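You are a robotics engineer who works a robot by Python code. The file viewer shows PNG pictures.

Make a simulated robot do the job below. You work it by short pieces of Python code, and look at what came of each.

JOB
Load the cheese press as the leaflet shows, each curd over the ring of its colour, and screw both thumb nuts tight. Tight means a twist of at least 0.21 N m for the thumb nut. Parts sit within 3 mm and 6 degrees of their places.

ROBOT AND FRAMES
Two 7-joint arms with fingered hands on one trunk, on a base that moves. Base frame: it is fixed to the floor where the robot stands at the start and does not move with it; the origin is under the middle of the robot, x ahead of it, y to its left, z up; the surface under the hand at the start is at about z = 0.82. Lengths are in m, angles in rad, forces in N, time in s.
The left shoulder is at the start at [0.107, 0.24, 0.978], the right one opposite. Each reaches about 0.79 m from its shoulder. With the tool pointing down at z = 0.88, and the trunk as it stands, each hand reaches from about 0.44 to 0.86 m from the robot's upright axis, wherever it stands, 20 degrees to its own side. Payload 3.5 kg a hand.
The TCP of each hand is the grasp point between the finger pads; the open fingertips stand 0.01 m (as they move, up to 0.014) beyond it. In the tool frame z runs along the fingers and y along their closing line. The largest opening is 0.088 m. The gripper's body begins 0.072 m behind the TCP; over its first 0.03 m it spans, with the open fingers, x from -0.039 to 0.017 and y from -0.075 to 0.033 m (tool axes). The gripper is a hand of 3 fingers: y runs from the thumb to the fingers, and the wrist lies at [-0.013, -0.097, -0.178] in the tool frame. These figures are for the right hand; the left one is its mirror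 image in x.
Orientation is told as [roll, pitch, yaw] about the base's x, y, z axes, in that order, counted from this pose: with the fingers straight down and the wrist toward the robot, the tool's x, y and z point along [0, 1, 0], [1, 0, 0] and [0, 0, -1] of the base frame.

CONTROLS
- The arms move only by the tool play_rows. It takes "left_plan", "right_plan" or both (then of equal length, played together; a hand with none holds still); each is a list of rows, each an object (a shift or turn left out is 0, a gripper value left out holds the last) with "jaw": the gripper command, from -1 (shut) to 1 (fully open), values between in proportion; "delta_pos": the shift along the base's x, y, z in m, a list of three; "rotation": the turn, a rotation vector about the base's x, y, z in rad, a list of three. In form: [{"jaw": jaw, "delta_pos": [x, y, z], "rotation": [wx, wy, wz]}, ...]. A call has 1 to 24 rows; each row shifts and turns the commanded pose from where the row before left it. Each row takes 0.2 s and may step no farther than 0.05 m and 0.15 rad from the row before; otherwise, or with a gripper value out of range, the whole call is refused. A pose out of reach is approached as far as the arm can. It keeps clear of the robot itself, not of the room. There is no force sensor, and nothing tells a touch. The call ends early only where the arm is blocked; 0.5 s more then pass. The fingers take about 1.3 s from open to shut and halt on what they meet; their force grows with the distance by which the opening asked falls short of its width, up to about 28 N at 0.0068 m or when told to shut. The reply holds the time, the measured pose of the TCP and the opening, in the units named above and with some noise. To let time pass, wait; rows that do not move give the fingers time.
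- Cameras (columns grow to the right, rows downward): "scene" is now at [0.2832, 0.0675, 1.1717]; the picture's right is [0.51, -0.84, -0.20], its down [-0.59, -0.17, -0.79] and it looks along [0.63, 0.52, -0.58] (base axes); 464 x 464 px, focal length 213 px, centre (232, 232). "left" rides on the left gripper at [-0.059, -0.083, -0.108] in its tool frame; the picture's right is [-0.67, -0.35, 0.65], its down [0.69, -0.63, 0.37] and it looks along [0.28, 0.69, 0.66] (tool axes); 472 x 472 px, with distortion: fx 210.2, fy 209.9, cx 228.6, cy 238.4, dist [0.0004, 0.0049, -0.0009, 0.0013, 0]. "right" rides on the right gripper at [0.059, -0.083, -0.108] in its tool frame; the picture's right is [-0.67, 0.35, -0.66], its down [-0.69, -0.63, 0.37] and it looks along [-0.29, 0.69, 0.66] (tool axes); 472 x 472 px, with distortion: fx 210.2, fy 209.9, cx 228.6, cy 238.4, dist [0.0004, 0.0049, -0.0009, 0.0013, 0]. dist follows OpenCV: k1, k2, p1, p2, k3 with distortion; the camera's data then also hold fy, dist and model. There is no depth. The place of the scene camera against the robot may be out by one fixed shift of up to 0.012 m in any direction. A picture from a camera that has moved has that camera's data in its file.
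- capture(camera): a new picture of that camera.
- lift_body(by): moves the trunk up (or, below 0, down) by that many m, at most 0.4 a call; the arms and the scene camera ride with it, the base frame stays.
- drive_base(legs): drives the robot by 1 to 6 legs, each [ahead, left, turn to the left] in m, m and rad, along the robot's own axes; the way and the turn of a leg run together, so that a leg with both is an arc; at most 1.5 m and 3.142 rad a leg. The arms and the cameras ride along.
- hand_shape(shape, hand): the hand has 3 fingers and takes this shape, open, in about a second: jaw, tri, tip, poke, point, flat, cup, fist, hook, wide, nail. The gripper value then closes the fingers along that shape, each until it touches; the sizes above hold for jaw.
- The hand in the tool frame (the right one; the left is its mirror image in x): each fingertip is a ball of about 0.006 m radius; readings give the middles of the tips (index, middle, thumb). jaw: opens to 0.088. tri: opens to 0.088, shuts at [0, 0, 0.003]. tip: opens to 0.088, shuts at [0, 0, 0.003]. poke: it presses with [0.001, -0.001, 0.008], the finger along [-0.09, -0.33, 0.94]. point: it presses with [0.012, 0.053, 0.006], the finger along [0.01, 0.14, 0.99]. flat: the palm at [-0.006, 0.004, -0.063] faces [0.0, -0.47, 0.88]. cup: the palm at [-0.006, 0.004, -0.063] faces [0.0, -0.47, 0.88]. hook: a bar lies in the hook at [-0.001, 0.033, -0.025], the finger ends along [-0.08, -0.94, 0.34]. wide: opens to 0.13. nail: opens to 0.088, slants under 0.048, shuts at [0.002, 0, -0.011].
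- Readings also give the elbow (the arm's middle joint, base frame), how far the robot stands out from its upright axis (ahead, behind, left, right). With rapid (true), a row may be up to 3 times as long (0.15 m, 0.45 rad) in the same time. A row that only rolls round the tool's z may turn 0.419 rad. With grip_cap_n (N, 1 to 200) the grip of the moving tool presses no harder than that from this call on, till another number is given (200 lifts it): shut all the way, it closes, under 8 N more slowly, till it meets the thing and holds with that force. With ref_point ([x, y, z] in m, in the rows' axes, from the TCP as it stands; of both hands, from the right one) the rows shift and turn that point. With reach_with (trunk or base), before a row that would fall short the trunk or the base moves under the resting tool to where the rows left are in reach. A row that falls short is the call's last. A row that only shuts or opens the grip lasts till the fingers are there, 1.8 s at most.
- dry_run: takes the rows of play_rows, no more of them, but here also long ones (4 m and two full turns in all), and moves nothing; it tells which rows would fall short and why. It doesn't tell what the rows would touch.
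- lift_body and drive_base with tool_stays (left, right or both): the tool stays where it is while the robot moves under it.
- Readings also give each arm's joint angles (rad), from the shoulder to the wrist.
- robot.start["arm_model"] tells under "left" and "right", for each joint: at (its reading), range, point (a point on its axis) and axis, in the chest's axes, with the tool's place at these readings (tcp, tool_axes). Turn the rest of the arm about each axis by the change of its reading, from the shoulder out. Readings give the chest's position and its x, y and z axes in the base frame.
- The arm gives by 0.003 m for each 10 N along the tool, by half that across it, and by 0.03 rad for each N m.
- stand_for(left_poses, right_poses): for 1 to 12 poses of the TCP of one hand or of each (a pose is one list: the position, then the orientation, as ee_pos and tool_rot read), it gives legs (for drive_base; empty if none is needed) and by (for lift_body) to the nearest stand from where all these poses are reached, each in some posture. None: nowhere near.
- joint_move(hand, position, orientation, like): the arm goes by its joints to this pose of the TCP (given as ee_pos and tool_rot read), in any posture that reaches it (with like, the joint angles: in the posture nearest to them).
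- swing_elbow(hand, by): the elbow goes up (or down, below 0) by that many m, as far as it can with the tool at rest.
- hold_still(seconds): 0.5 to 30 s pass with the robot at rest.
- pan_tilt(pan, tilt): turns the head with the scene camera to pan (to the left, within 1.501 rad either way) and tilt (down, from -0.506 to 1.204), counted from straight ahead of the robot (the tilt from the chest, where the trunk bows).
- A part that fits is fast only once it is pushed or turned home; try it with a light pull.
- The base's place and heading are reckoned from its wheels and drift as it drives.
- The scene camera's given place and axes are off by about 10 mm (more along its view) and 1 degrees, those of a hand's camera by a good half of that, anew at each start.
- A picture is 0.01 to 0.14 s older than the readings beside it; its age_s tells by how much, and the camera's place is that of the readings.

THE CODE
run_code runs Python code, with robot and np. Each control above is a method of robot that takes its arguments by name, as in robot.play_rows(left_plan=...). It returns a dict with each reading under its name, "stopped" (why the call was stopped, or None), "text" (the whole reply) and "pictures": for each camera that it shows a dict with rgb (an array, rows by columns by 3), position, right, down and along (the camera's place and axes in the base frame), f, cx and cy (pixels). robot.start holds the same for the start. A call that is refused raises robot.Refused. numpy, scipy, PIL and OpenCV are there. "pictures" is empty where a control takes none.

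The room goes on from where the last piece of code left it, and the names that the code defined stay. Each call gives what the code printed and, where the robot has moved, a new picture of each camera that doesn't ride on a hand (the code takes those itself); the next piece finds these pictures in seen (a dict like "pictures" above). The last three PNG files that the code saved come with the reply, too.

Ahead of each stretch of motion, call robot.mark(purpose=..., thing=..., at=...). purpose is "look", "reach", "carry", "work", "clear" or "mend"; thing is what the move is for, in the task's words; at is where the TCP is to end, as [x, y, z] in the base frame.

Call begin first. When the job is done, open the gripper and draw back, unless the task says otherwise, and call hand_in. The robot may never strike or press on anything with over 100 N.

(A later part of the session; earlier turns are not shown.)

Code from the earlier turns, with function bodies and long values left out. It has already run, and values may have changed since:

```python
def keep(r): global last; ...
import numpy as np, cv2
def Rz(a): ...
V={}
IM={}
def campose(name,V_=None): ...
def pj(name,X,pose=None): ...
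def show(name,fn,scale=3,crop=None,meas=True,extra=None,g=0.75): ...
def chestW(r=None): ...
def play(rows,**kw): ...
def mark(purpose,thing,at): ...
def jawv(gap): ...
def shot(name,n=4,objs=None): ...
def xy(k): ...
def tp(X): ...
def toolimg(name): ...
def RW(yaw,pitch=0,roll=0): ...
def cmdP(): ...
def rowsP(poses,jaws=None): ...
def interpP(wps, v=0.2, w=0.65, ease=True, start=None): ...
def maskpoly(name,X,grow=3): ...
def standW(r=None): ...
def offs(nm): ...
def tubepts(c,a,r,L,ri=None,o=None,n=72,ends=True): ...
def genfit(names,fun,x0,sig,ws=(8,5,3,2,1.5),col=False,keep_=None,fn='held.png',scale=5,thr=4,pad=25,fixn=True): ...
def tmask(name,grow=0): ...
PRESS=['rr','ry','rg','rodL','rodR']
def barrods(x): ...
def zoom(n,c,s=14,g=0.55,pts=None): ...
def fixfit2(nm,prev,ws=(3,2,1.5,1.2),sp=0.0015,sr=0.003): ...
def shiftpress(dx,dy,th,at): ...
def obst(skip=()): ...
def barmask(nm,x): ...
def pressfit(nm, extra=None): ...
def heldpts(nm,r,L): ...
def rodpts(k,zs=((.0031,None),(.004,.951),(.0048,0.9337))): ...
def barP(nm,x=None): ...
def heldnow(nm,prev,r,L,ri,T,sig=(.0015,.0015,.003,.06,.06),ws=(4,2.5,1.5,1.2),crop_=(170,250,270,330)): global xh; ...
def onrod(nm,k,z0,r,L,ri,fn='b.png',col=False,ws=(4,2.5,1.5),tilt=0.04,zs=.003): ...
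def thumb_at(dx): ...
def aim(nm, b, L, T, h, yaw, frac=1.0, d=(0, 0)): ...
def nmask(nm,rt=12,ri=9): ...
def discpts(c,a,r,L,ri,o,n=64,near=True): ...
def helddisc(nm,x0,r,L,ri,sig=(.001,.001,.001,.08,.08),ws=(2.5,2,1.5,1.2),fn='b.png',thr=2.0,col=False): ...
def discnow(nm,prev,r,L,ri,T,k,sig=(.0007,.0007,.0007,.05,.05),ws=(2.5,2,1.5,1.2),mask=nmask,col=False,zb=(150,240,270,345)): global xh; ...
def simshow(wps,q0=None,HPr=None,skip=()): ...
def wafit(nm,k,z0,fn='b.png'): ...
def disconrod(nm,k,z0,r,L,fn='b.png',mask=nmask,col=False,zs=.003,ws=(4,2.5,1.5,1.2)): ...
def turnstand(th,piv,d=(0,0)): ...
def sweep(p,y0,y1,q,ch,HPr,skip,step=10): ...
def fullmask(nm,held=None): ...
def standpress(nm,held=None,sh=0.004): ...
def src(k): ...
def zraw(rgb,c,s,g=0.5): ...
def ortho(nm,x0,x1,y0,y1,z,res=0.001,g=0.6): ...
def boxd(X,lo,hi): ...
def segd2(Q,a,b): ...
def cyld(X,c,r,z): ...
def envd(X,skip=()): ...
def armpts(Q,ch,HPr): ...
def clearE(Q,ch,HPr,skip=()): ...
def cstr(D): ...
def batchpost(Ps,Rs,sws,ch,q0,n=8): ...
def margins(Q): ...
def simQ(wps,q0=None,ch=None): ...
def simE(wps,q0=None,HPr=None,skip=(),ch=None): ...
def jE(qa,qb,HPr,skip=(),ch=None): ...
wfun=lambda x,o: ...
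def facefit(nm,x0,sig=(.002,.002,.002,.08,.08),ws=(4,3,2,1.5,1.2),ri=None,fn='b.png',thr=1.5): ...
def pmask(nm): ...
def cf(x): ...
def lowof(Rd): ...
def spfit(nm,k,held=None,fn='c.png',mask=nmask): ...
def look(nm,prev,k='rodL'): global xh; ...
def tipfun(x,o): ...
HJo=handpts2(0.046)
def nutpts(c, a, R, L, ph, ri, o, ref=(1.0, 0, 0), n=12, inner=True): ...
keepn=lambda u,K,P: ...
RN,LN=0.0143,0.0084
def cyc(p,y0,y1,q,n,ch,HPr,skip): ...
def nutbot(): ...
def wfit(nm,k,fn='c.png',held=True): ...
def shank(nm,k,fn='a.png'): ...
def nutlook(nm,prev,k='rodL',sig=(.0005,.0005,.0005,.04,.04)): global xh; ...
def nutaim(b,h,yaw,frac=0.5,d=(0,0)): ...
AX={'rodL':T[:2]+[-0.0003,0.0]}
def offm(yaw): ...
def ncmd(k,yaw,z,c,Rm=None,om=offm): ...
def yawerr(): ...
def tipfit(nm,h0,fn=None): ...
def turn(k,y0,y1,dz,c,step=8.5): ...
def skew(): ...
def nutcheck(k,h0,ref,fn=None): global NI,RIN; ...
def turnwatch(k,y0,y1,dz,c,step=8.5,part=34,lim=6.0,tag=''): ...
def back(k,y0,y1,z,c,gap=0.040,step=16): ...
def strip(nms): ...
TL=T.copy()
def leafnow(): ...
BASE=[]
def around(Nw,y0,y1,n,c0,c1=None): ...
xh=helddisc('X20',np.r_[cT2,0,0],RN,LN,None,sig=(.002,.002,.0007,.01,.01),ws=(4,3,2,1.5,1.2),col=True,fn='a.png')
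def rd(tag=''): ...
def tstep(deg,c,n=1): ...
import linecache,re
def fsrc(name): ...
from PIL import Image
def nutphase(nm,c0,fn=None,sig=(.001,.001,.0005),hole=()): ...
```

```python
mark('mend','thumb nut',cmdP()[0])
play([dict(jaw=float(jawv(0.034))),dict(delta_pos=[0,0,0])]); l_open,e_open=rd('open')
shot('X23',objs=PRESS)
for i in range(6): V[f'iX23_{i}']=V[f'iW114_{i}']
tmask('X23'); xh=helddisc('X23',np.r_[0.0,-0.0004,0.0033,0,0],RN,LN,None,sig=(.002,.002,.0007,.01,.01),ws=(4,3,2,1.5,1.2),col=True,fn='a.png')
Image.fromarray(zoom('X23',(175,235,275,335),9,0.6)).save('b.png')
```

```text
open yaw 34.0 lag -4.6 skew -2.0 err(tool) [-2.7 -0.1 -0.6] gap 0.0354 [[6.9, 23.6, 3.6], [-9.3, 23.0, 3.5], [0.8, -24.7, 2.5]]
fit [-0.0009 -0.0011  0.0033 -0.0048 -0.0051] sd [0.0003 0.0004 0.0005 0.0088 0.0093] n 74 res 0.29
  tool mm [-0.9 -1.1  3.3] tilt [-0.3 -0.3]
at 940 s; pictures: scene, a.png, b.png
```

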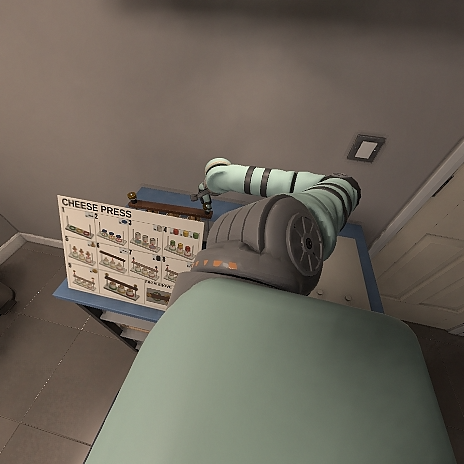

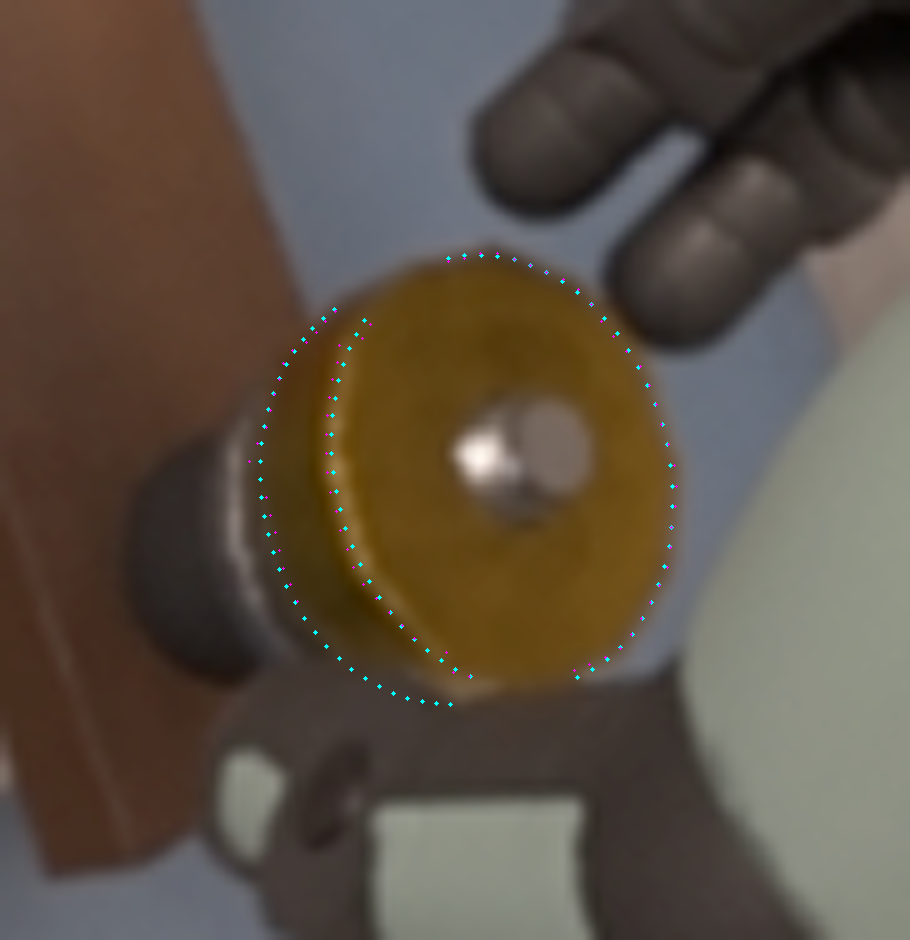

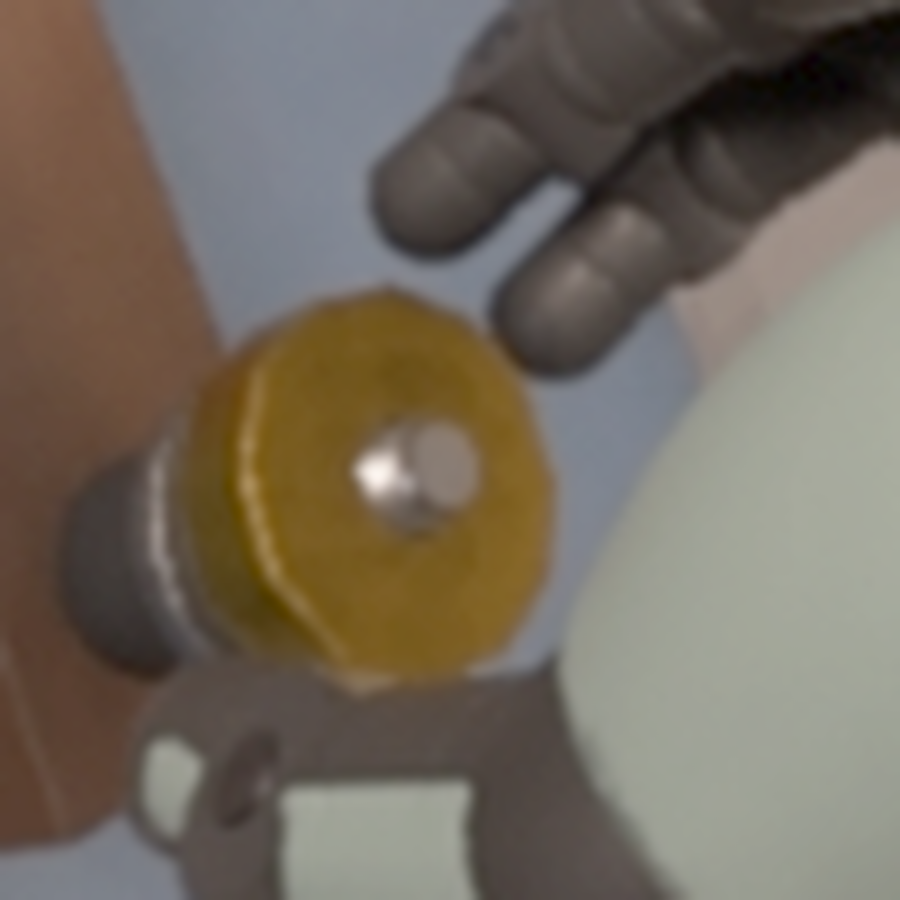

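```python
code='''
def fmask(nm,rad=10):
    tmask(nm); r=IM[nm]['r']; m=IM[nm]['mask'].astype(np.uint8)
    for t in r['right_fingertips'][:2]:
        u=tp(np.array(t))[0]; cv2.circle(m,(int(round(u[0])),int(round(u[1]))),rad,1,-1)
    IM[nm]['mask']=m>0
def rimprof(nm,c):
    # radial place of the outline against the angle (W), for the far top edge and the near bottom / top edges
    from scipy.ndimage import map_coordinates,gaussian_filter1d
    pt,Rt=toolimg(nm); C=pt+Rt@c; o=campose(nm)[0]; rgb=IM[nm]['p']['rgb'].astype(float); an=np.radians(np.arange(0,360,2.)); rr=np.arange(0.0115,0.0175,0.00005); out=[]
    E=np.c_[np.cos(an),np.sin(an),0*an]; vis=E@((o-C)/np.linalg.norm(o-C))
    yel=(rgb[...,0]+rgb[...,1])/2-rgb[...,2]; lum=rgb.sum(2)
    for kind,z,sel in (('t',LN/2,vis<0.05),('b',-LN/2,vis>0.15),('f',LN/2,vis>0.15)):
        for a,e in zip(an[sel],E[sel]):
            u=pj(nm,C+[0,0,z]+rr[:,None]*e); ui=u.round().astype(int)
            if IM[nm]['mask'][ui[:,1],ui[:,0]][30:100].any(): continue
            s=map_coordinates(yel if kind!='f' else lum,[u[:,1],u[:,0]],order=3,mode='nearest'); g=-gaussian_filter1d(s,6,order=1); i=np.argmax(g[15:-15])+15; out.append((kind,a,rr[i],g[i]))
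    return out
def phase(nm,c,draw=None):
    fmask(nm); out=rimprof(nm,c); K=np.array([o[0] for o in out]); a=np.array([o[1] for o in out]); r=np.array([o[2] for o in out])*1000; w=np.array([o[3] for o in out]); res={}
    for kind in 'tbf':
        s=(K==kind)
        if s.sum()<15: continue
        s&=w>0.4*np.median(w[s]); A=np.c_[np.ones(s.sum()),np.cos(a[s]),np.sin(a[s]),np.cos(2*a[s]),np.sin(2*a[s]),np.cos(12*a[s]),np.sin(12*a[s])]; ww=np.ones(s.sum())
        for it in range(5):
            x=np.linalg.lstsq(np.vstack([A*ww[:,None],0.02*np.eye(7)[1:5]]),np.r_[r[s]*ww,np.zeros(4)],rcond=None)[0]; e=r[s]-A@x; ww=1/np.sqrt(1+(e/0.15)**2)
        res[kind]=(round(np.degrees(np.arctan2(x[6],x[5]))/12%30,1),round(float(np.hypot(x[5],x[6])),2),int(s.sum()),round(float(np.median(abs(e))),2))
    return res
'''
exec(code); open('lib36.py','w').write(code)
for i in range(6): V[f'iX21_{i}']=V[f'iW114_{i}']
for nm,c in (('W114',None),('X20',[-.0013,-.0004,.0033]),('X21',[-.0045,-.0003,.0033]),('X22',[-.0045,-.0003,.0033]),('X23',[-.0009,-.0011,.0033])):
    if c is None: continue
    print(nm,phase(nm,np.array(c)))
```

```text
X20 {'t': (np.float64(10.5), 0.18, 35, 0.06), 'b': (np.float64(13.6), 0.19, 52, 0.19), 'f': (np.float64(8.6), 0.17, 59, 0.05)}
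X21 {'b': (np.float64(6.1), 0.1, 33, 0.09), 'f': (np.float64(8.8), 0.2, 21, 0.03)}
X22 {'b': (np.float64(12.5), 0.06, 33, 0.12), 'f': (np.float64(8.8), 0.21, 21, 0.03)}
X23 {'t': (np.float64(11.3), 0.21, 36, 0.06), 'b': (np.float64(8.5), 0.18, 46, 0.1), 'f': (np.float64(8.9), 0.1, 41, 0.05)}
at 940 s; pictures: none, as the robot has not moved
```

```python
for nm in list(IM)[-62:]:
    r=IM[nm].get('r')
    if r: print(nm,r['time_s'],r['right_shape'],r['right_finger_gap'],(np.array(r['right_fingertips'])*1000).round(1).tolist())
print(robot.start['text'][:3000])
```

```text
V68 594.5 nail 0.0183 [[2.3, 15.5, -10.3], [-7.4, -2.1, -48.8], [2.1, -17.1, -9.7]]
V69 595.4 nail 0.0183 [[2.3, 15.5, -10.3], [-7.4, -2.1, -48.8], [1.6, -17.7, -9.3]]
V70 598.2 nail 0.0403 [[0.9, 25.8, -10.7], [-7.2, -3.5, -39.7], [0.0, -26.1, -11.0]]
V71 604.3 jaw 0.0831 [[4.6, 49.1, 1.8], [-9.4, 49.4, 2.2], [0.9, -50.0, 0.7]]
V72 606.2 jaw 0.0459 [[4.7, 29.5, 4.2], [-9.4, 28.8, 3.6], [0.0, -29.6, 3.7]]
V73 607.4 jaw 0.039 [[4.9, 25.3, 4.0], [-8.5, 26.4, 3.3], [-0.5, -26.0, 3.2]]
V74 610.1 jaw 0.022 [[6.4, 15.2, 3.6], [-8.9, 17.1, 2.7], [0.3, -19.0, 2.1]]
V75 616.9 jaw 0.0202 [[4.7, 14.8, 3.8], [-8.6, 15.8, 3.2], [-1.4, -19.5, 3.4]]
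V76 618.2 jaw 0.0205 [[4.7, 14.8, 3.8], [-8.6, 15.8, 3.2], [0.0, -19.2, 2.3]]
V77 619.0 jaw 0.0205 [[4.7, 14.8, 3.8], [-8.6, 15.8, 3.2], [0.0, -19.2, 2.3]]
V78 619.9 jaw 0.0205 [[4.7, 14.8, 3.8], [-8.6, 15.8, 3.2], [0.0, -19.2, 2.3]]
V79 620.7 jaw 0.0221 [[4.7, 14.8, 3.8], [-8.6, 15.8, 3.2], [0.0, -19.2, 2.3]]
V80 621.3 jaw 0.0221 [[4.7, 14.8, 3.8], [-8.6, 15.8, 3.2], [0.0, -19.2, 2.3]]
V81 621.9 jaw 0.0221 [[4.7, 14.8, 3.8], [-8.6, 15.8, 3.2], [0.0, -19.2, 2.3]]
V82 622.5 jaw 0.022 [[4.7, 14.8, 3.8], [-8.6, 15.8, 3.2], [0.0, -19.2, 2.3]]
V83 622.9 jaw 0.022 [[4.7, 14.8, 3.8], [-8.6, 15.8, 3.2], [0.0, -19.2, 2.3]]
V84 625.4 jaw 0.0227 [[5.2, 14.0, 3.9], [-8.9, 15.6, 2.3], [0.0, -19.9, 2.2]]
V85 627.8 jaw 0.0218 [[5.2, 14.0, 3.9], [-8.9, 15.6, 2.3], [0.0, -19.9, 2.2]]
W86 637.5 jaw 0.0215 [[5.2, 14.5, 3.5], [-9.9, 14.6, 2.8], [0.3, -20.3, 1.3]]
W87 647.0 jaw 0.0213 [[4.7, 13.0, 3.2], [-8.3, 15.2, 3.6], [0.5, -20.8, 1.8]]
W88 657.0 jaw 0.0211 [[5.1, 15.4, 3.4], [-9.1, 15.5, 3.1], [0.4, -20.7, 3.8]]
W89 667.0 jaw 0.0185 [[6.2, 13.1, 3.0], [-8.6, 14.7, 4.3], [0.0, -19.9, 2.3]]
W90 676.8 jaw 0.0232 [[4.6, 14.0, 2.9], [-9.8, 15.0, 3.2], [1.6, -19.8, 2.1]]
W91 686.6 jaw 0.02 [[4.7, 13.6, 3.7], [-10.1, 16.8, 2.9], [0.7, -19.0, 2.9]]
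W92 696.3 jaw 0.0204 [[6.1, 14.3, 3.0], [-8.0, 16.6, 2.9], [1.1, -19.2, 3.5]]
W93 706.2 jaw 0.0215 [[5.3, 14.1, 3.3], [-8.6, 14.5, 2.3], [2.1, -20.1, 2.0]]
W94 716.1 jaw 0.0191 [[4.6, 14.0, 4.1], [-10.0, 15.0, 4.7], [2.1, -19.0, 1.6]]
W95 726.0 jaw 0.0192 [[5.4, 12.7, 3.4], [-8.3, 15.2, 4.2], [2.0, -20.7, 3.1]]
W96 736.4 jaw 0.0192 [[4.8, 15.1, 3.0], [-8.9, 14.2, 4.4], [-0.3, -21.2, 3.6]]
W97 746.6 jaw 0.0205 [[5.9, 12.6, 2.7], [-9.3, 14.9, 2.7], [-1.4, -20.4, 2.0]]
W98 757.0 jaw 0.0187 [[4.5, 13.0, 3.4], [-9.1, 14.8, 3.5], [0.6, -21.0, 3.1]]
W99 767.4 jaw 0.0213 [[5.7, 13.0, 2.9], [-8.9, 14.7, 3.1], [0.4, -20.3, 2.3]]
W100 775.6 jaw 0.0399 [[6.1, 25.6, 2.4], [-8.5, 25.4, 3.4], [-0.1, -26.8, 1.7]]
W101 785.5 jaw 0.0397 [[5.4, 25.6, 3.5], [-9.9, 25.7, 3.1], [0.0, -26.5, 3.0]]
W102 796.3 jaw 0.0403 [[5.1, 26.3, 2.9], [-9.3, 26.2, 2.7], [-0.2, -26.8, 2.1]]
W103 806.2 jaw 0.0389 [[4.2, 25.1, 4.5], [-9.4, 25.8, 3.7], [0.1, -26.7, 3.6]]
W104 816.1 jaw 0.0389 [[5.1, 25.7, 4.2], [-9.0, 26.1, 4.2], [0.4, -27.5, 3.4]]
X1 826.6 jaw 0.0463 [[5.1, 29.1, 2.8], [-8.6, 29.4, 2.5], [0.7, -29.5, 2.5]]
X2 829.8 jaw 0.0463 [[5.1, 29.1, 2.8], [-8.6, 29.4, 2.5], [0.7, -29.5, 2.5]]
X3 831.2 jaw 0.0399 [[5.3, 26.6, 2.7], [-9.0, 26.6, 2.6], [-0.1, -26.0, 3.2]]
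X4 838.3 jaw 0.0214 [[4.9, 16.6, 3.5], [-8.7, 16.6, 3.6], [0.6, -17.8, 3.7]]
X5 839.5 jaw 0.0213 [[4.9, 16.6, 3.5], [-8.7, 16.6, 3.6], [-1.2, -18.2, 2.6]]
X6 840.2 jaw 0.0213 [[4.9, 16.6, 3.5], [-8.7, 16.6, 3.6], [-1.2, -18.2, 2.6]]
X7 841.1 jaw 0.0213 [[4.9, 16.6, 3.5], [-8.7, 16.6, 3.6], [-1.2, -18.2, 2.6]]
X8 841.8 jaw 0.0214 [[4.9, 16.6, 3.5], [-8.7, 16.6, 3.6], [0.2, -18.1, 3.7]]
X9 842.6 jaw 0.0214 [[4.9, 16.6, 3.5], [-8.7, 16.6, 3.6], [0.2, -18.1, 3.7]]
X10 843.5 jaw 0.0219 [[4.9, 15.6, 3.4], [-8.7, 16.6, 3.6], [-1.0, -18.9, 2.5]]
X11 844.2 jaw 0.0219 [[4.9, 15.6, 3.4], [-8.7, 16.6, 3.6], [-1.0, -18.9, 2.5]]
W105 849.0 jaw 0.0209 [[4.9, 15.6, 3.4], [-8.2, 15.9, 2.9], [0.5, -19.0, 2.4]]
W106 859.6 jaw 0.023 [[5.3, 16.2, 2.7], [-9.6, 15.0, 2.8], [-0.1, -20.1, 2.3]]
W107 869.6 jaw 0.0219 [[5.6, 14.9, 3.3], [-8.7, 15.8, 3.4], [0.0, -19.2, 3.0]]
W108 878.8 jaw 0.0217 [[5.1, 13.3, 2.9], [-9.6, 15.7, 3.1], [1.3, -19.2, 2.5]]
W109 888.7 jaw 0.0229 [[4.8, 16.3, 2.9], [-8.9, 16.9, 3.4], [1.0, -19.5, 3.0]]
W110 898.5 jaw 0.0204 [[5.7, 12.2, 2.5], [-9.5, 15.2, 3.6], [-0.3, -20.4, 3.9]]
W111 910.3 jaw 0.0238 [[6.2, 13.8, 2.5], [-9.6, 15.8, 2.6], [0.2, -18.5, 1.8]]
W112 921.8 jaw 0.022 [[5.4, 13.1, 2.8], [-8.6, 15.5, 3.1], [-0.5, -19.6, 2.3]]
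W113 932.6 jaw 0.0141 [[4.6, 1.5, 0.0], [-9.2, 19.1, 6.9], [2.6, -9.9, 0.7]]
W114 934.3 jaw 0.045 [[5.4, 29.1, 4.3], [-9.5, 27.6, 3.9], [-0.4, -28.5, 2.0]]
X20 936.0 jaw 0.0402 [[5.0, 25.7, 2.8], [-9.1, 25.6, 4.3], [-0.2, -25.8, 2.1]]
X21 938.9 jaw 0.0159 [[8.5, 9.5, 2.0], [-9.8, 16.6, 4.6], [-0.9, -16.9, 1.7]]
X22 938.9 jaw 0.0159 [[8.5, 9.5, 2.0], [-9.8, 16.6, 4.6], [-0.9, -16.9, 1.7]]
X23 940.2 jaw 0.0354 [[6.9, 23.6, 3.6], [-9.3, 23.0, 3.5], [0.8, -24.7, 2.5]]
time_s: 0.0
left_ee_pos: [0.3542, 0.4353, 1.1274]
left_tool_rot: [0.0, 0.002, 0.0]
left_finger_gap: 0.0875
left_shape: jaw
left_fingertips: [[-0.0054, 0.0496, 0.0019], [0.008, 0.0504, 0.0035], [0.0002, -0.0502, 0.001]]
left_joint angles: [-0.534, 1.751, 1.991, 1.777, 2.873, -2.573, 1.47]
left_elbow: [0.1237, 0.5274, 1.063]
right_ee_pos: [0.4635, 0.0587, 1.1242]
right_tool_rot: [0.0, 0.002, 0.0]
right_finger_gap: 0.0875
right_shape: jaw
right_fingertips: [[0.0055, 0.0493, 0.002], [-0.0089, 0.0497, 0.0031], [-0.0005, -0.0496, 0.0008]]
right_joint angles: [2.864, 0.698, -1.522, 1.52, -1.901, 1.934, -2.36]
right_elbow: [0.3099, -0.2306, 1.2494]
trunk travel left (down, up): [-0.08, 0.375]
robot x, y, heading: [0.0004, -0.0003, -0.001]
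stands out: [0.527, 0.244, 0.595, 0.297]
chest position: [0.0811, 0.0022, 0.9843]
chest axes: [[0.9319, -0.0006, -0.3627], [0.0, 1.0, -0.0018], [0.3627, 0.0017, 0.9319]]
head pan, tilt: [0.581, 0.318]
at 940 s; pictures: none, as the robot has not moved
```

```python
mark('work','thumb nut',cmdP()[0])
cG=np.array([0.0003,-0.0009,0.0033]); p0,R0_=cmdP(); Nw=p0+R0_@xh[:3]
play(rowsP([(Nw-R0_@cG,R0_)])+[dict(jaw=float(jawv(0.017)))]); l0,e0=rd('set')
XI=24
def nutnow(c0,fn=None):
    global XI,xh
    import io,contextlib
    nm=f'X{XI}'; XI+=1; shot(nm,n=6,objs=PRESS)
    for i in range(6): V[f'i{nm}_{i}']=V[f'iW114_{i}']
    fmask(nm)
    with contextlib.redirect_stdout(io.StringIO()): xh=helddisc(nm,np.r_[c0,0,0],RN,LN,None,sig=(.002,.002,.0005,.005,.005),ws=(3,2,1.5,1.2),col=True,fn=fn)
    print('   ',nm,'c',(xh[:3]*1000).round(1),{k:tuple(float(a) for a in v) for k,v in phase(nm,xh[:3]).items()}); return nm
nm=nutnow(cG); Image.fromarray(zoom(nm,(175,235,275,335),9,0.6)).save('b.png')
```

```text
set yaw 34.0 lag -4.6 skew -2.5 err(tool) [-0.7 -0.4  1.2] gap 0.0218 [[4.6, 16.2, 3.2], [-8.5, 16.0, 1.9], [0.5, -18.4, 1.7]]
    X24 c [-1.6 -0.3  3.2] {'b': (7.5, 0.35, 39.0, 0.2), 'f': (4.2, 0.15, 27.0, 0.03)}
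at 942 s; pictures: scene, b.png
```

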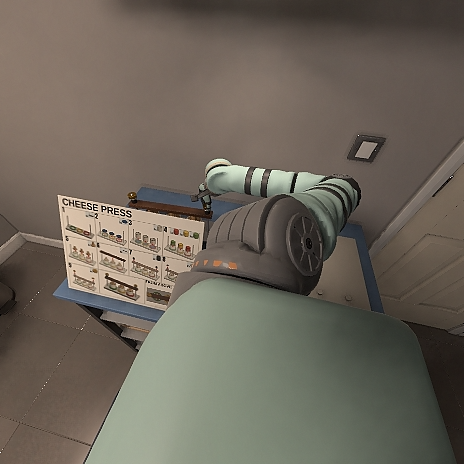

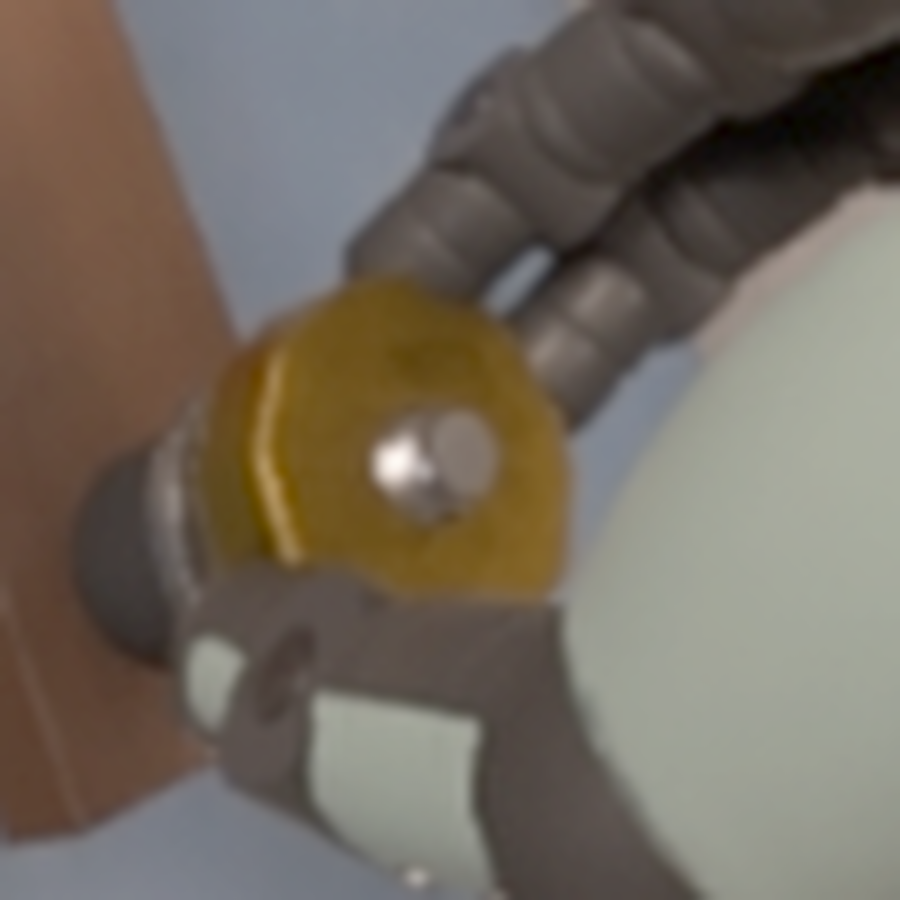

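```python
zs=[]
for i in range(3):
    tstep(4,cG); l,e=rd('step'); nm=nutnow(xh[:3]); zs.append(nm)
    if l>l0+14 or abs(skew()+2)>5 or np.linalg.norm((e-e0)[:2])>2.2 or xh[0]<-0.0035: break
Image.fromarray(np.hstack([zoom(n_,(190,250,250,320),7,0.6) for n_ in ['X24']+zs])).save('a.png')
```

```text
step yaw 30.0 lag -0.8 skew -1.1 err(tool) [0.1 1.2 1. ] gap 0.0189 [[5.7, 14.9, 3.0], [-9.3, 16.0, 2.6], [-0.7, -18.1, 2.7]]
    X25 c [-2.   0.6  3.1] {'b': (15.0, 0.5, 40.0, 0.27), 'f': (9.4, 0.2, 24.0, 0.03)}
step yaw 26.0 lag 2.0 skew -0.2 err(tool) [ 1.3  0.4 -0.8] gap 0.0212 [[4.8, 15.1, 3.6], [-9.3, 16.0, 2.6], [-2.0, -18.2, 2.4]]
    X26 c [-2.2  0.3  3.1] {'b': (12.9, 0.18, 43.0, 0.08), 'f': (8.7, 0.23, 25.0, 0.02)}
step yaw 22.0 lag 1.8 skew -0.3 err(tool) [ 1.9  0.5 -1.1] gap 0.0193 [[4.7, 14.1, 3.1], [-9.3, 16.0, 2.6], [-2.0, -18.2, 2.4]]
    X27 c [-2.8 -0.   3.1] {'b': (11.2, 0.22, 42.0, 0.12), 'f': (8.0, 0.18, 25.0, 0.02)}
at 944 s; pictures: scene, a.png
```

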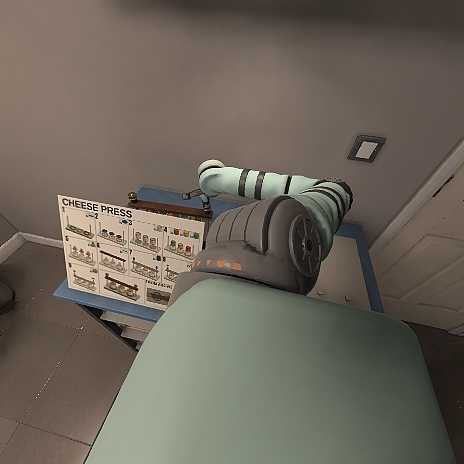

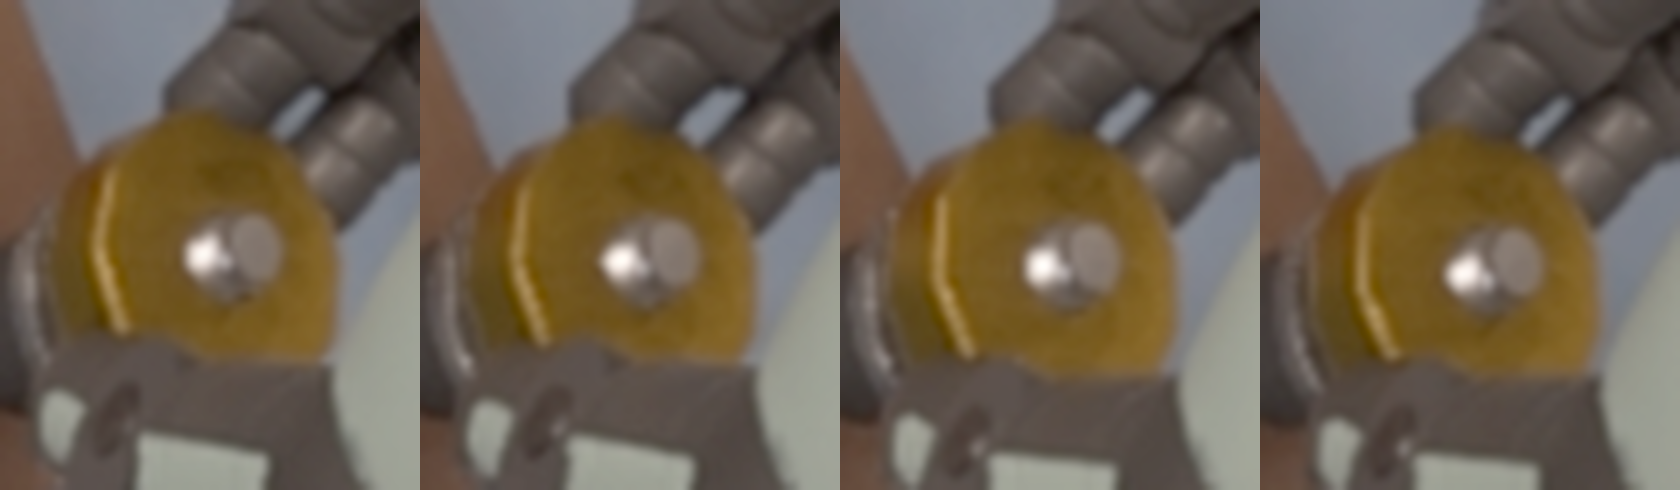

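```python
def tstep2(deg,c,dx=0.0,dy=0.0,n=1):
    p0,R0_=cmdP(); N=p0+R0_@c; ps=[]
    for i in range(n):
        R_=Rz(-np.radians(deg*(i+1)/n))@R0_; ps.append((N-R_@c+R_@np.array([dx,dy,0])*(i+1)/n,R_))
    play(rowsP(ps))
zs=[zs[-1]]
for i in range(3):
    tstep2(4,cG,dx=-0.0003); l,e=rd('step'); nm=nutnow(xh[:3]); zs.append(nm)
    if l>l0+16 or abs(skew()+2)>5 or e[0]>0.0035e3 or xh[0]<-0.0038: break
Image.fromarray(np.hstack([zoom(n_,(190,250,250,320),7,0.6) for n_ in zs])).save('a.png')
```

```text
step yaw 18.0 lag 3.6 skew -0.3 err(tool) [ 2.2  0.7 -0.2] gap 0.0197 [[5.1, 15.8, 3.3], [-9.7, 16.8, 4.1], [-2.0, -18.2, 2.4]]
    X28 c [-2.9 -0.2  3.1] {'b': (10.0, 0.21, 41.0, 0.05), 'f': (9.7, 0.18, 24.0, 0.03)}
step yaw 14.0 lag 9.4 skew -1.3 err(tool) [ 2.9  0.5 -0.1] gap 0.0203 [[4.8, 14.6, 3.0], [-10.3, 17.1, 2.7], [-1.5, -18.2, 2.2]]
    X29 c [-3.2 -1.2  3.1] {'b': (4.6, 0.16, 39.0, 0.12), 'f': (0.6, 0.1, 21.0, 0.02)}
step yaw 10.0 lag 5.2 skew -0.4 err(tool) [ 2.9  0.2 -0.1] gap 0.0206 [[6.3, 16.1, 3.3], [-10.1, 16.9, 4.5], [-1.5, -18.2, 2.2]]
    X30 c [-2.8 -0.8  3.1] {'b': (3.9, 0.18, 40.0, 0.08), 'f': (27.5, 0.1, 22.0, 0.03)}
at 946 s; pictures: scene, a.png
```

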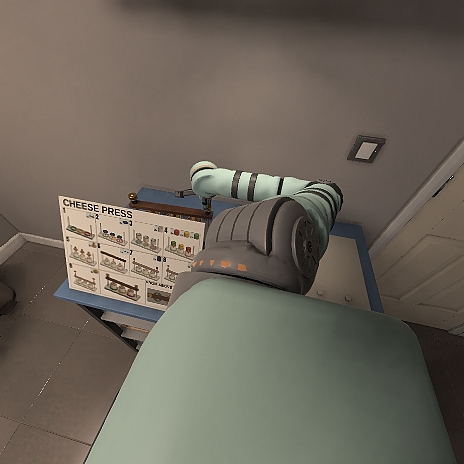

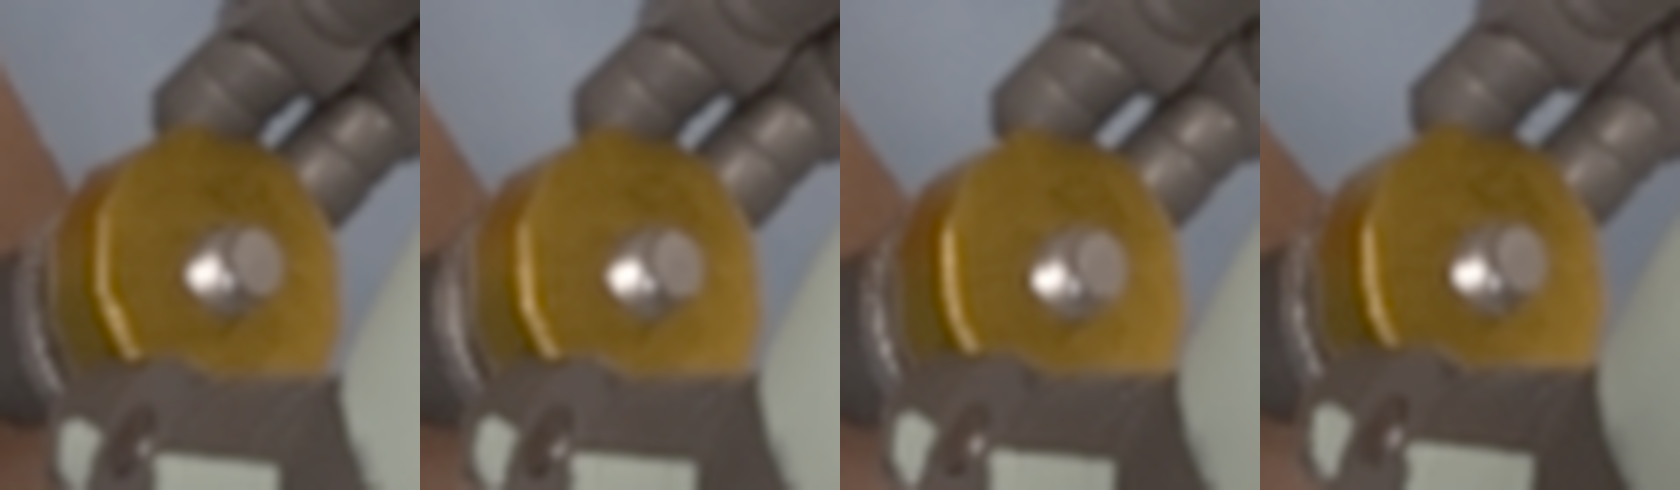

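```python
zs=[zs[-1]]
print(leafnow())
for i in range(3):
    tstep2(4,cG,dx=0.0); l,e=rd('step'); nm=nutnow(xh[:3]); zs.append(nm); print('    leaf %.3f sw %.0f'%leafnow())
    if l>16 or abs(skew()+2)>5 or e[0]>4.0 or xh[0]<-0.004 or leafnow()[0]<0.02: break
Image.fromarray(np.hstack([zoom(n_,(190,250,250,320),7,0.6) for n_ in zs])).save('a.png')
```

```text
(np.float64(0.04481286090607241), np.float64(100.44622164492485))
step yaw 6.0 lag 6.1 skew -0.3 err(tool) [ 2.9  0.3 -0. ] gap 0.0203 [[6.3, 16.1, 3.3], [-8.4, 16.9, 4.4], [-0.7, -18.2, 2.5]]
    X31 c [-2.8 -0.9  3. ] {'b': (30.0, 0.16, 39.0, 0.07), 'f': (25.9, 0.17, 24.0, 0.05)}
    leaf 0.048 sw 102
step yaw 2.0 lag 8.9 skew -0.7 err(tool) [ 3.   0.3 -0.1] gap 0.0195 [[6.3, 16.1, 3.3], [-9.2, 17.7, 4.0], [-0.7, -18.2, 2.5]]
    X32 c [-2.7 -0.9  3. ] {'b': (27.2, 0.18, 39.0, 0.08), 'f': (24.0, 0.12, 25.0, 0.04)}
    leaf 0.051 sw 103
step yaw -2.0 lag 8.7 skew -0.9 err(tool) [3.3 0.3 0.1] gap 0.0204 [[6.3, 16.1, 3.3], [-9.5, 16.6, 2.7], [-0.7, -18.2, 2.5]]
    X33 c [-2.9 -0.9  2.9] {'b': (24.4, 0.15, 39.0, 0.06), 'f': (24.5, 0.23, 22.0, 0.04)}
    leaf 0.049 sw 104
at 948 s; pictures: scene, a.png
```

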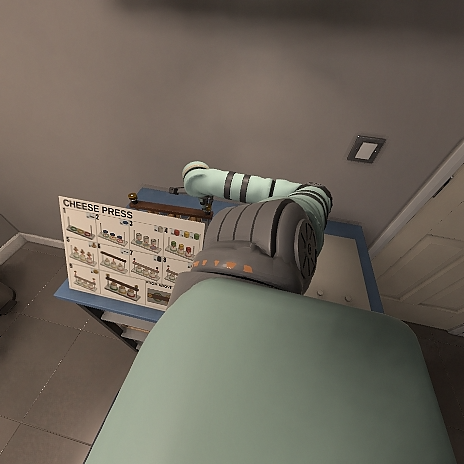

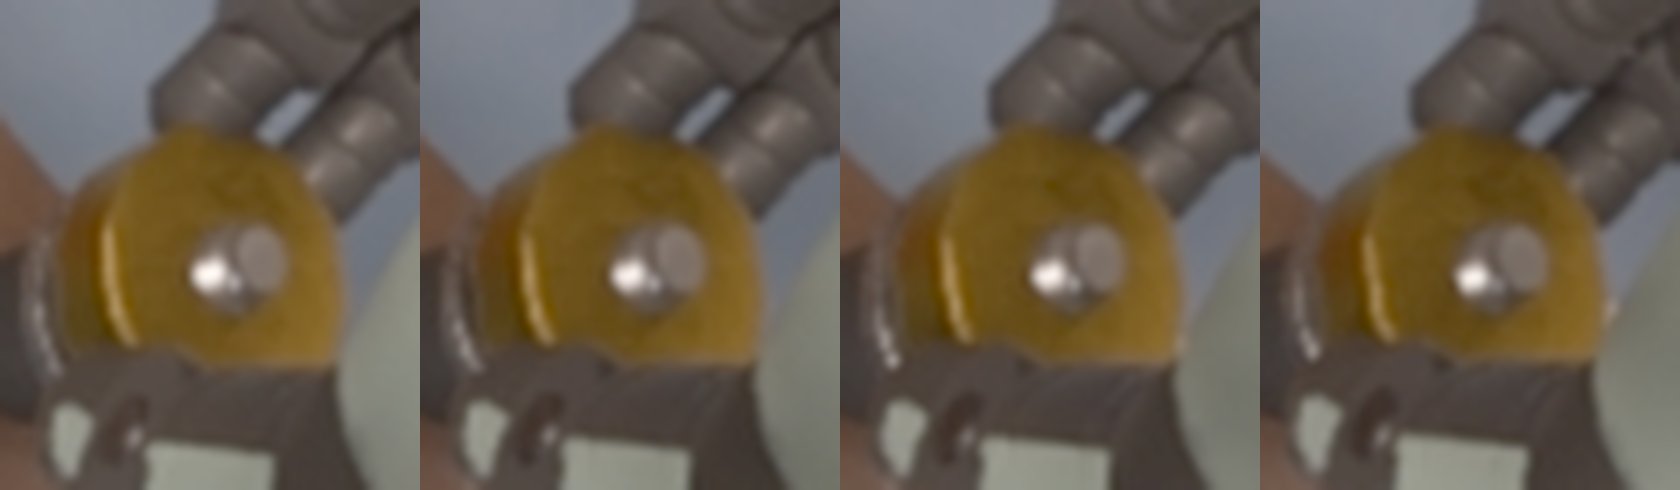

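```python
mark('clear','thumb nut',cmdP()[0])
play([dict(jaw=float(jawv(0.042)))]); l_open,e_open=rd('open'); nm=nutnow(np.array([0.001,-0.0009,0.003]),'a.png')
fullmask(nm); maskpoly(nm,tubepts(np.r_[xy('rodR'),0.966],[0,0,1.],0.016,0.012,None,campose(nm)[0])[0],3); fixfit2(nm,'W114'); print(offs(nm)); pt,Rt=toolimg(nm); NUTR=pt+Rt@xh[:3]; print(NUTR,xy('rodR'),xy('rodL'))
show(nm,'b.png',scale=3,crop=(0,60,300,400))
```

```text
open yaw -2.0 lag -2.3 skew -2.4 err(tool) [-1.3  0.5 -1. ] gap 0.0403 [[5.5, 27.4, 4.1], [-9.8, 26.9, 3.8], [0.3, -28.1, 3.5]]
    X34 c [ 1.  -0.3  3.1] {'t': (26.7, 0.1, 57.0, 0.07), 'b': (27.0, 0.18, 76.0, 0.11), 'f': (26.6, 0.17, 45.0, 0.06)}
{'X34': (104, 0.21)}
(array([-0.0005, -0.0006,  0.0014]), array([ 0.0045,  0.0019, -0.0016]))
[0.3762 0.6165 0.9687] [0.3776 0.6158] [0.3731 0.897 ]
at 949 s; pictures: scene, a.png, b.png
```

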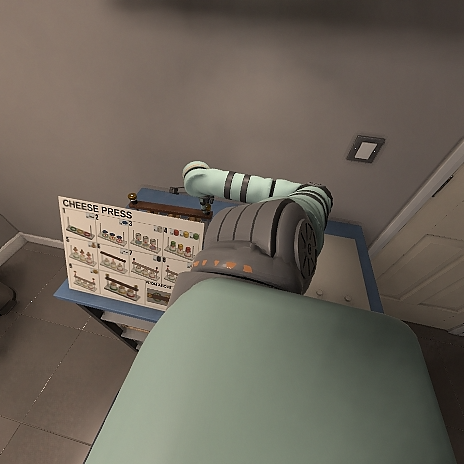

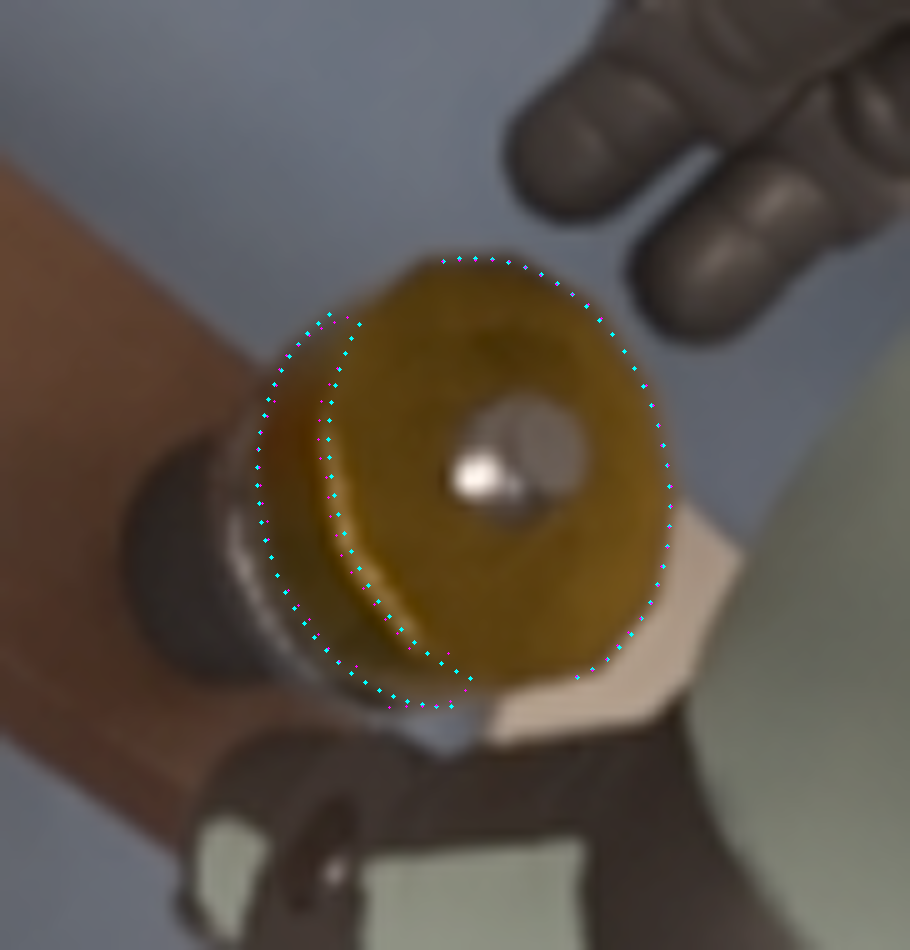

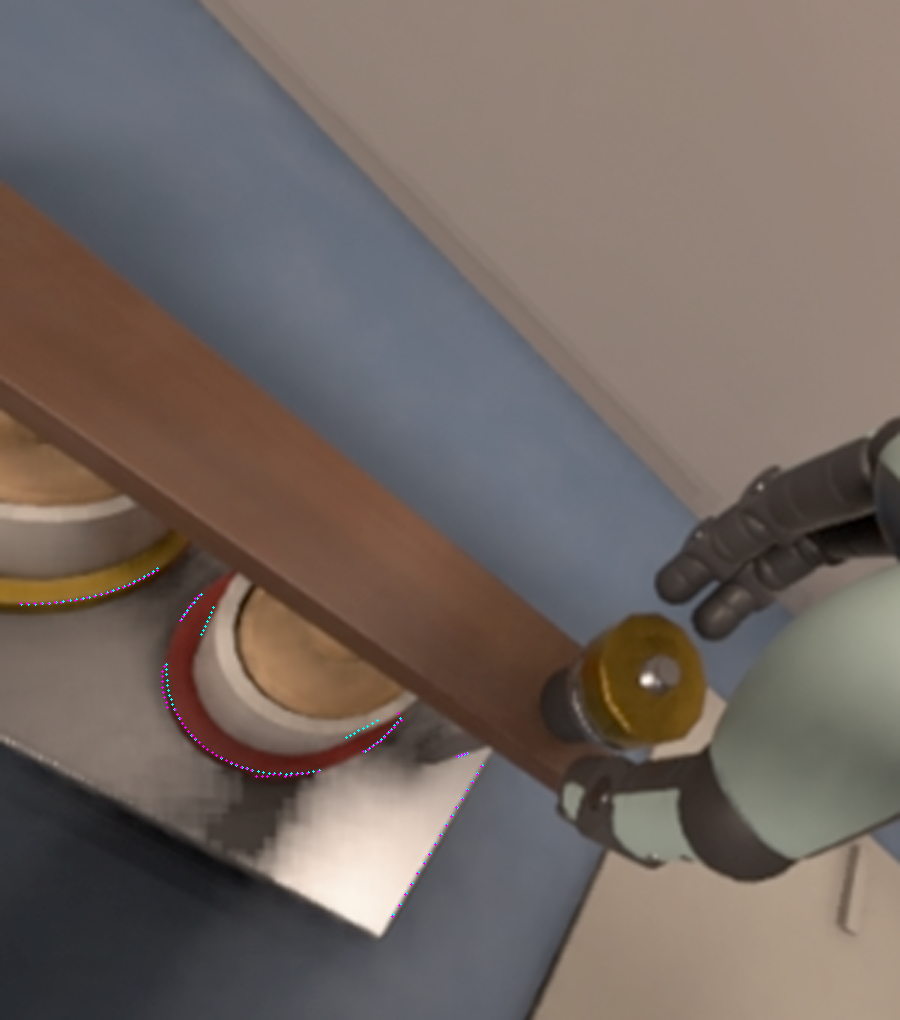

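```python
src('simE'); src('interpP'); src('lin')
p0,R0_=cmdP(); print(p0,AX)
T=TL
for YL in (60,75,90):
    pl,Rl=ncmd('rodL',YL,0.9705,np.array([-0.0015,-0.0008,0.003])); pl[:2]+=xy('rodL')-AX['rodL']
    wps=[(p0+[0,0,0.03],R0_),(np.r_[p0[:2]+[0,0.03],1.025],RW(6)),(np.r_[pl[:2]-[0,0.03],1.025],RW(YL-8)),(pl+[0,0,0.03],Rl),(pl,Rl)]
    ps=interpP(wps,v=0.2,w=0.65); ps2=ps+around(pl+Rl@cG,YL,0,10,cG)
    Q=simQ(ps2); D,sw=clearE(Q,chestW(),HJo,('rodL','rodR')); print(YL,len(ps),cstr(D),sw.round(),Q[len(ps)-1].round(2),Q[-1].round(2)); print((D['leaf']*1000).round())
```

```text
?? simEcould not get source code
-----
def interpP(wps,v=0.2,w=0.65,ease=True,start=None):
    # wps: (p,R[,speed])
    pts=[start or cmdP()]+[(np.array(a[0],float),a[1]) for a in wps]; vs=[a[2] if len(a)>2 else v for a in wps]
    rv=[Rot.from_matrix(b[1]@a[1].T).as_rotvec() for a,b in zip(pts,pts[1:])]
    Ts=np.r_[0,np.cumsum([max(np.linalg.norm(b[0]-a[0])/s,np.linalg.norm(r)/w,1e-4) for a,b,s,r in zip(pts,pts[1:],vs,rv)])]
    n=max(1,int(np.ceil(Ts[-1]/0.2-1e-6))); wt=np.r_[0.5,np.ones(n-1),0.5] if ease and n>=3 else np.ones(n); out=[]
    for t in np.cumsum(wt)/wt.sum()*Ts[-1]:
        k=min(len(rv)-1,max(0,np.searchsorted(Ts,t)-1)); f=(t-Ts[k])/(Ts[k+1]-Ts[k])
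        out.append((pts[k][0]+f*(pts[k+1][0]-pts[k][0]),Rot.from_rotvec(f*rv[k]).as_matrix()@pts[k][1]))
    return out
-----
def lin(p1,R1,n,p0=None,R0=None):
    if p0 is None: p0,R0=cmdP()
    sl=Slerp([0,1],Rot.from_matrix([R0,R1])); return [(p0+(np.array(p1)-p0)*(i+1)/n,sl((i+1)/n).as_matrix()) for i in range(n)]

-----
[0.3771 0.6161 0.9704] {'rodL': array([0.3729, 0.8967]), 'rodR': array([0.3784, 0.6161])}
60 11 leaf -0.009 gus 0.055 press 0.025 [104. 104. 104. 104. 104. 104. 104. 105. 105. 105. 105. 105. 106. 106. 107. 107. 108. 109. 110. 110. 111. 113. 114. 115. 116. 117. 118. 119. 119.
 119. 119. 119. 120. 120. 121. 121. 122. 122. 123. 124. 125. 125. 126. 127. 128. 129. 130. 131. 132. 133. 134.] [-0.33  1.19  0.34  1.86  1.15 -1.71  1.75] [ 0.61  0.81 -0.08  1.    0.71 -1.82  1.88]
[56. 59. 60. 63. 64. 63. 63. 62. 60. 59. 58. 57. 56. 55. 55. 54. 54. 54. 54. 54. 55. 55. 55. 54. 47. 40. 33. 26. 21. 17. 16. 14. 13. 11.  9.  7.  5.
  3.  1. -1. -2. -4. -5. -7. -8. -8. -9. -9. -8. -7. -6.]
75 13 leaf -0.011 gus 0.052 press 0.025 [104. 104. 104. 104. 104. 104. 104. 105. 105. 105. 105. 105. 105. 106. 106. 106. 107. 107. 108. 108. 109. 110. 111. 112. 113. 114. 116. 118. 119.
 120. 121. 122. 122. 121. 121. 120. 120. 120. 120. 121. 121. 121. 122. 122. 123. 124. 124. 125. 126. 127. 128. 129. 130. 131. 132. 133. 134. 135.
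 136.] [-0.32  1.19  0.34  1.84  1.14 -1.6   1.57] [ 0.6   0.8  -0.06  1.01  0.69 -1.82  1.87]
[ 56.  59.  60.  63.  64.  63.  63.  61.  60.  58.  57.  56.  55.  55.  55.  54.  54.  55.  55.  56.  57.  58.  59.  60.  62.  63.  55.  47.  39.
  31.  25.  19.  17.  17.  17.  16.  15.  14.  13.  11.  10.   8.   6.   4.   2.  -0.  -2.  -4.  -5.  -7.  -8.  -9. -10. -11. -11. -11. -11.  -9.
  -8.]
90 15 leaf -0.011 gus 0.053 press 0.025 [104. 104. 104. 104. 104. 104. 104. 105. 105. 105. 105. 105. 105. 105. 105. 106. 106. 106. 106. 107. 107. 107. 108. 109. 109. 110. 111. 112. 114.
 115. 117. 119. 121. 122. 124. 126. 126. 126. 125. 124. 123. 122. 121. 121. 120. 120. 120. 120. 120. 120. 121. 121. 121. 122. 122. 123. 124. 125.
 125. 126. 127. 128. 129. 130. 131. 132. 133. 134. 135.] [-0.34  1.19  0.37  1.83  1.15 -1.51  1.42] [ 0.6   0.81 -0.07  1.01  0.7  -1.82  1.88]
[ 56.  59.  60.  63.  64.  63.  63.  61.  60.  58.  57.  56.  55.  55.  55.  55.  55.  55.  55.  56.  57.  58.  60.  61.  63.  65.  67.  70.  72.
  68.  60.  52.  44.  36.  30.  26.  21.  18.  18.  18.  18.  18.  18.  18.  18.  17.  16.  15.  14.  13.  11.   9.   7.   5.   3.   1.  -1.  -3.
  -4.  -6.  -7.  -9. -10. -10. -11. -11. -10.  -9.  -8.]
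at 949 s; pictures: none, as the robot has not moved
```

```python
for n in ['simQ','simE','posture','jmove','jE','clearE','cstr']: fsrc(n)
print(standW(),last['right_joint angles'])
```

```text
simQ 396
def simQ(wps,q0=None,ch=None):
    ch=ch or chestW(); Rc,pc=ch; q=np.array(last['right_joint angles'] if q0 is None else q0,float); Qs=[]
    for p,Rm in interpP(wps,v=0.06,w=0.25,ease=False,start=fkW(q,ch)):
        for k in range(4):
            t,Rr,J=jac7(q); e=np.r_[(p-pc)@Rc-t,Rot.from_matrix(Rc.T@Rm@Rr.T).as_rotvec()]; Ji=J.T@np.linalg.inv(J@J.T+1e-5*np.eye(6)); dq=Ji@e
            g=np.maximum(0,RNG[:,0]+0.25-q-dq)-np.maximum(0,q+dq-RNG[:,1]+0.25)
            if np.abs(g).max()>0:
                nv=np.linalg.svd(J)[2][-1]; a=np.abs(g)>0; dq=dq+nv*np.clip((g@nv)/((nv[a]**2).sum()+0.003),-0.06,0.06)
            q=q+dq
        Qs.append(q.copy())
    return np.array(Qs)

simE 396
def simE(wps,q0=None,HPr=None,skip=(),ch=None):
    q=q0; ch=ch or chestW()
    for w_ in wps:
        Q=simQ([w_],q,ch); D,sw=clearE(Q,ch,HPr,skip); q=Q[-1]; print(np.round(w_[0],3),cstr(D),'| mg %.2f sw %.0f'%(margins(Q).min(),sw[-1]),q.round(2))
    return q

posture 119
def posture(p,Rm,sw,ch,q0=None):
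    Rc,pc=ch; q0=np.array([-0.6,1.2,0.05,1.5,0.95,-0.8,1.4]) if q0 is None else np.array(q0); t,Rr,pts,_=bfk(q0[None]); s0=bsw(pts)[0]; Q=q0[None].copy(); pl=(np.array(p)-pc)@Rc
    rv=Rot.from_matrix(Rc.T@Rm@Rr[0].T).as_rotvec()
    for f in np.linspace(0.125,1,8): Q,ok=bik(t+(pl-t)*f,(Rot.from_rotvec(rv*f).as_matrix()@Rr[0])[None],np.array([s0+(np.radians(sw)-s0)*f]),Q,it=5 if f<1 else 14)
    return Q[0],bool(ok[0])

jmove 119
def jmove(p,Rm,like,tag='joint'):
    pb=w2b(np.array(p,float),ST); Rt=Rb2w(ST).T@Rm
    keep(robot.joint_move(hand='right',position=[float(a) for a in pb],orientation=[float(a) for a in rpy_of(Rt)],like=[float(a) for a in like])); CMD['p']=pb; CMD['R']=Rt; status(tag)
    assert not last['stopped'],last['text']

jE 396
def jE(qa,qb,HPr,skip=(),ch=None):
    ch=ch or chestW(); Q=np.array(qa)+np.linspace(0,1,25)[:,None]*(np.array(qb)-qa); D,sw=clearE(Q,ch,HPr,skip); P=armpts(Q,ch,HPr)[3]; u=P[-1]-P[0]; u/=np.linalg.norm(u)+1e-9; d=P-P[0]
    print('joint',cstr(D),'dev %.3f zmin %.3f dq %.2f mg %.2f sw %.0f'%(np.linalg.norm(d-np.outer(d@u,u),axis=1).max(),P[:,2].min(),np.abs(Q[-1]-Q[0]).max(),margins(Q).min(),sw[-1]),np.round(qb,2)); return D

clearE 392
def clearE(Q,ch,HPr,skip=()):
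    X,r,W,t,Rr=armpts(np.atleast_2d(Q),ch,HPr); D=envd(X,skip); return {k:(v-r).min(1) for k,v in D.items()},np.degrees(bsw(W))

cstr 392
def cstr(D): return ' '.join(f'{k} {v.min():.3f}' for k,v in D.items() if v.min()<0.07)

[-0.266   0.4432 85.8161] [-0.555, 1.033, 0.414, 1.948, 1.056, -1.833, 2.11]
at 949 s; pictures: none, as the robot has not moved
```

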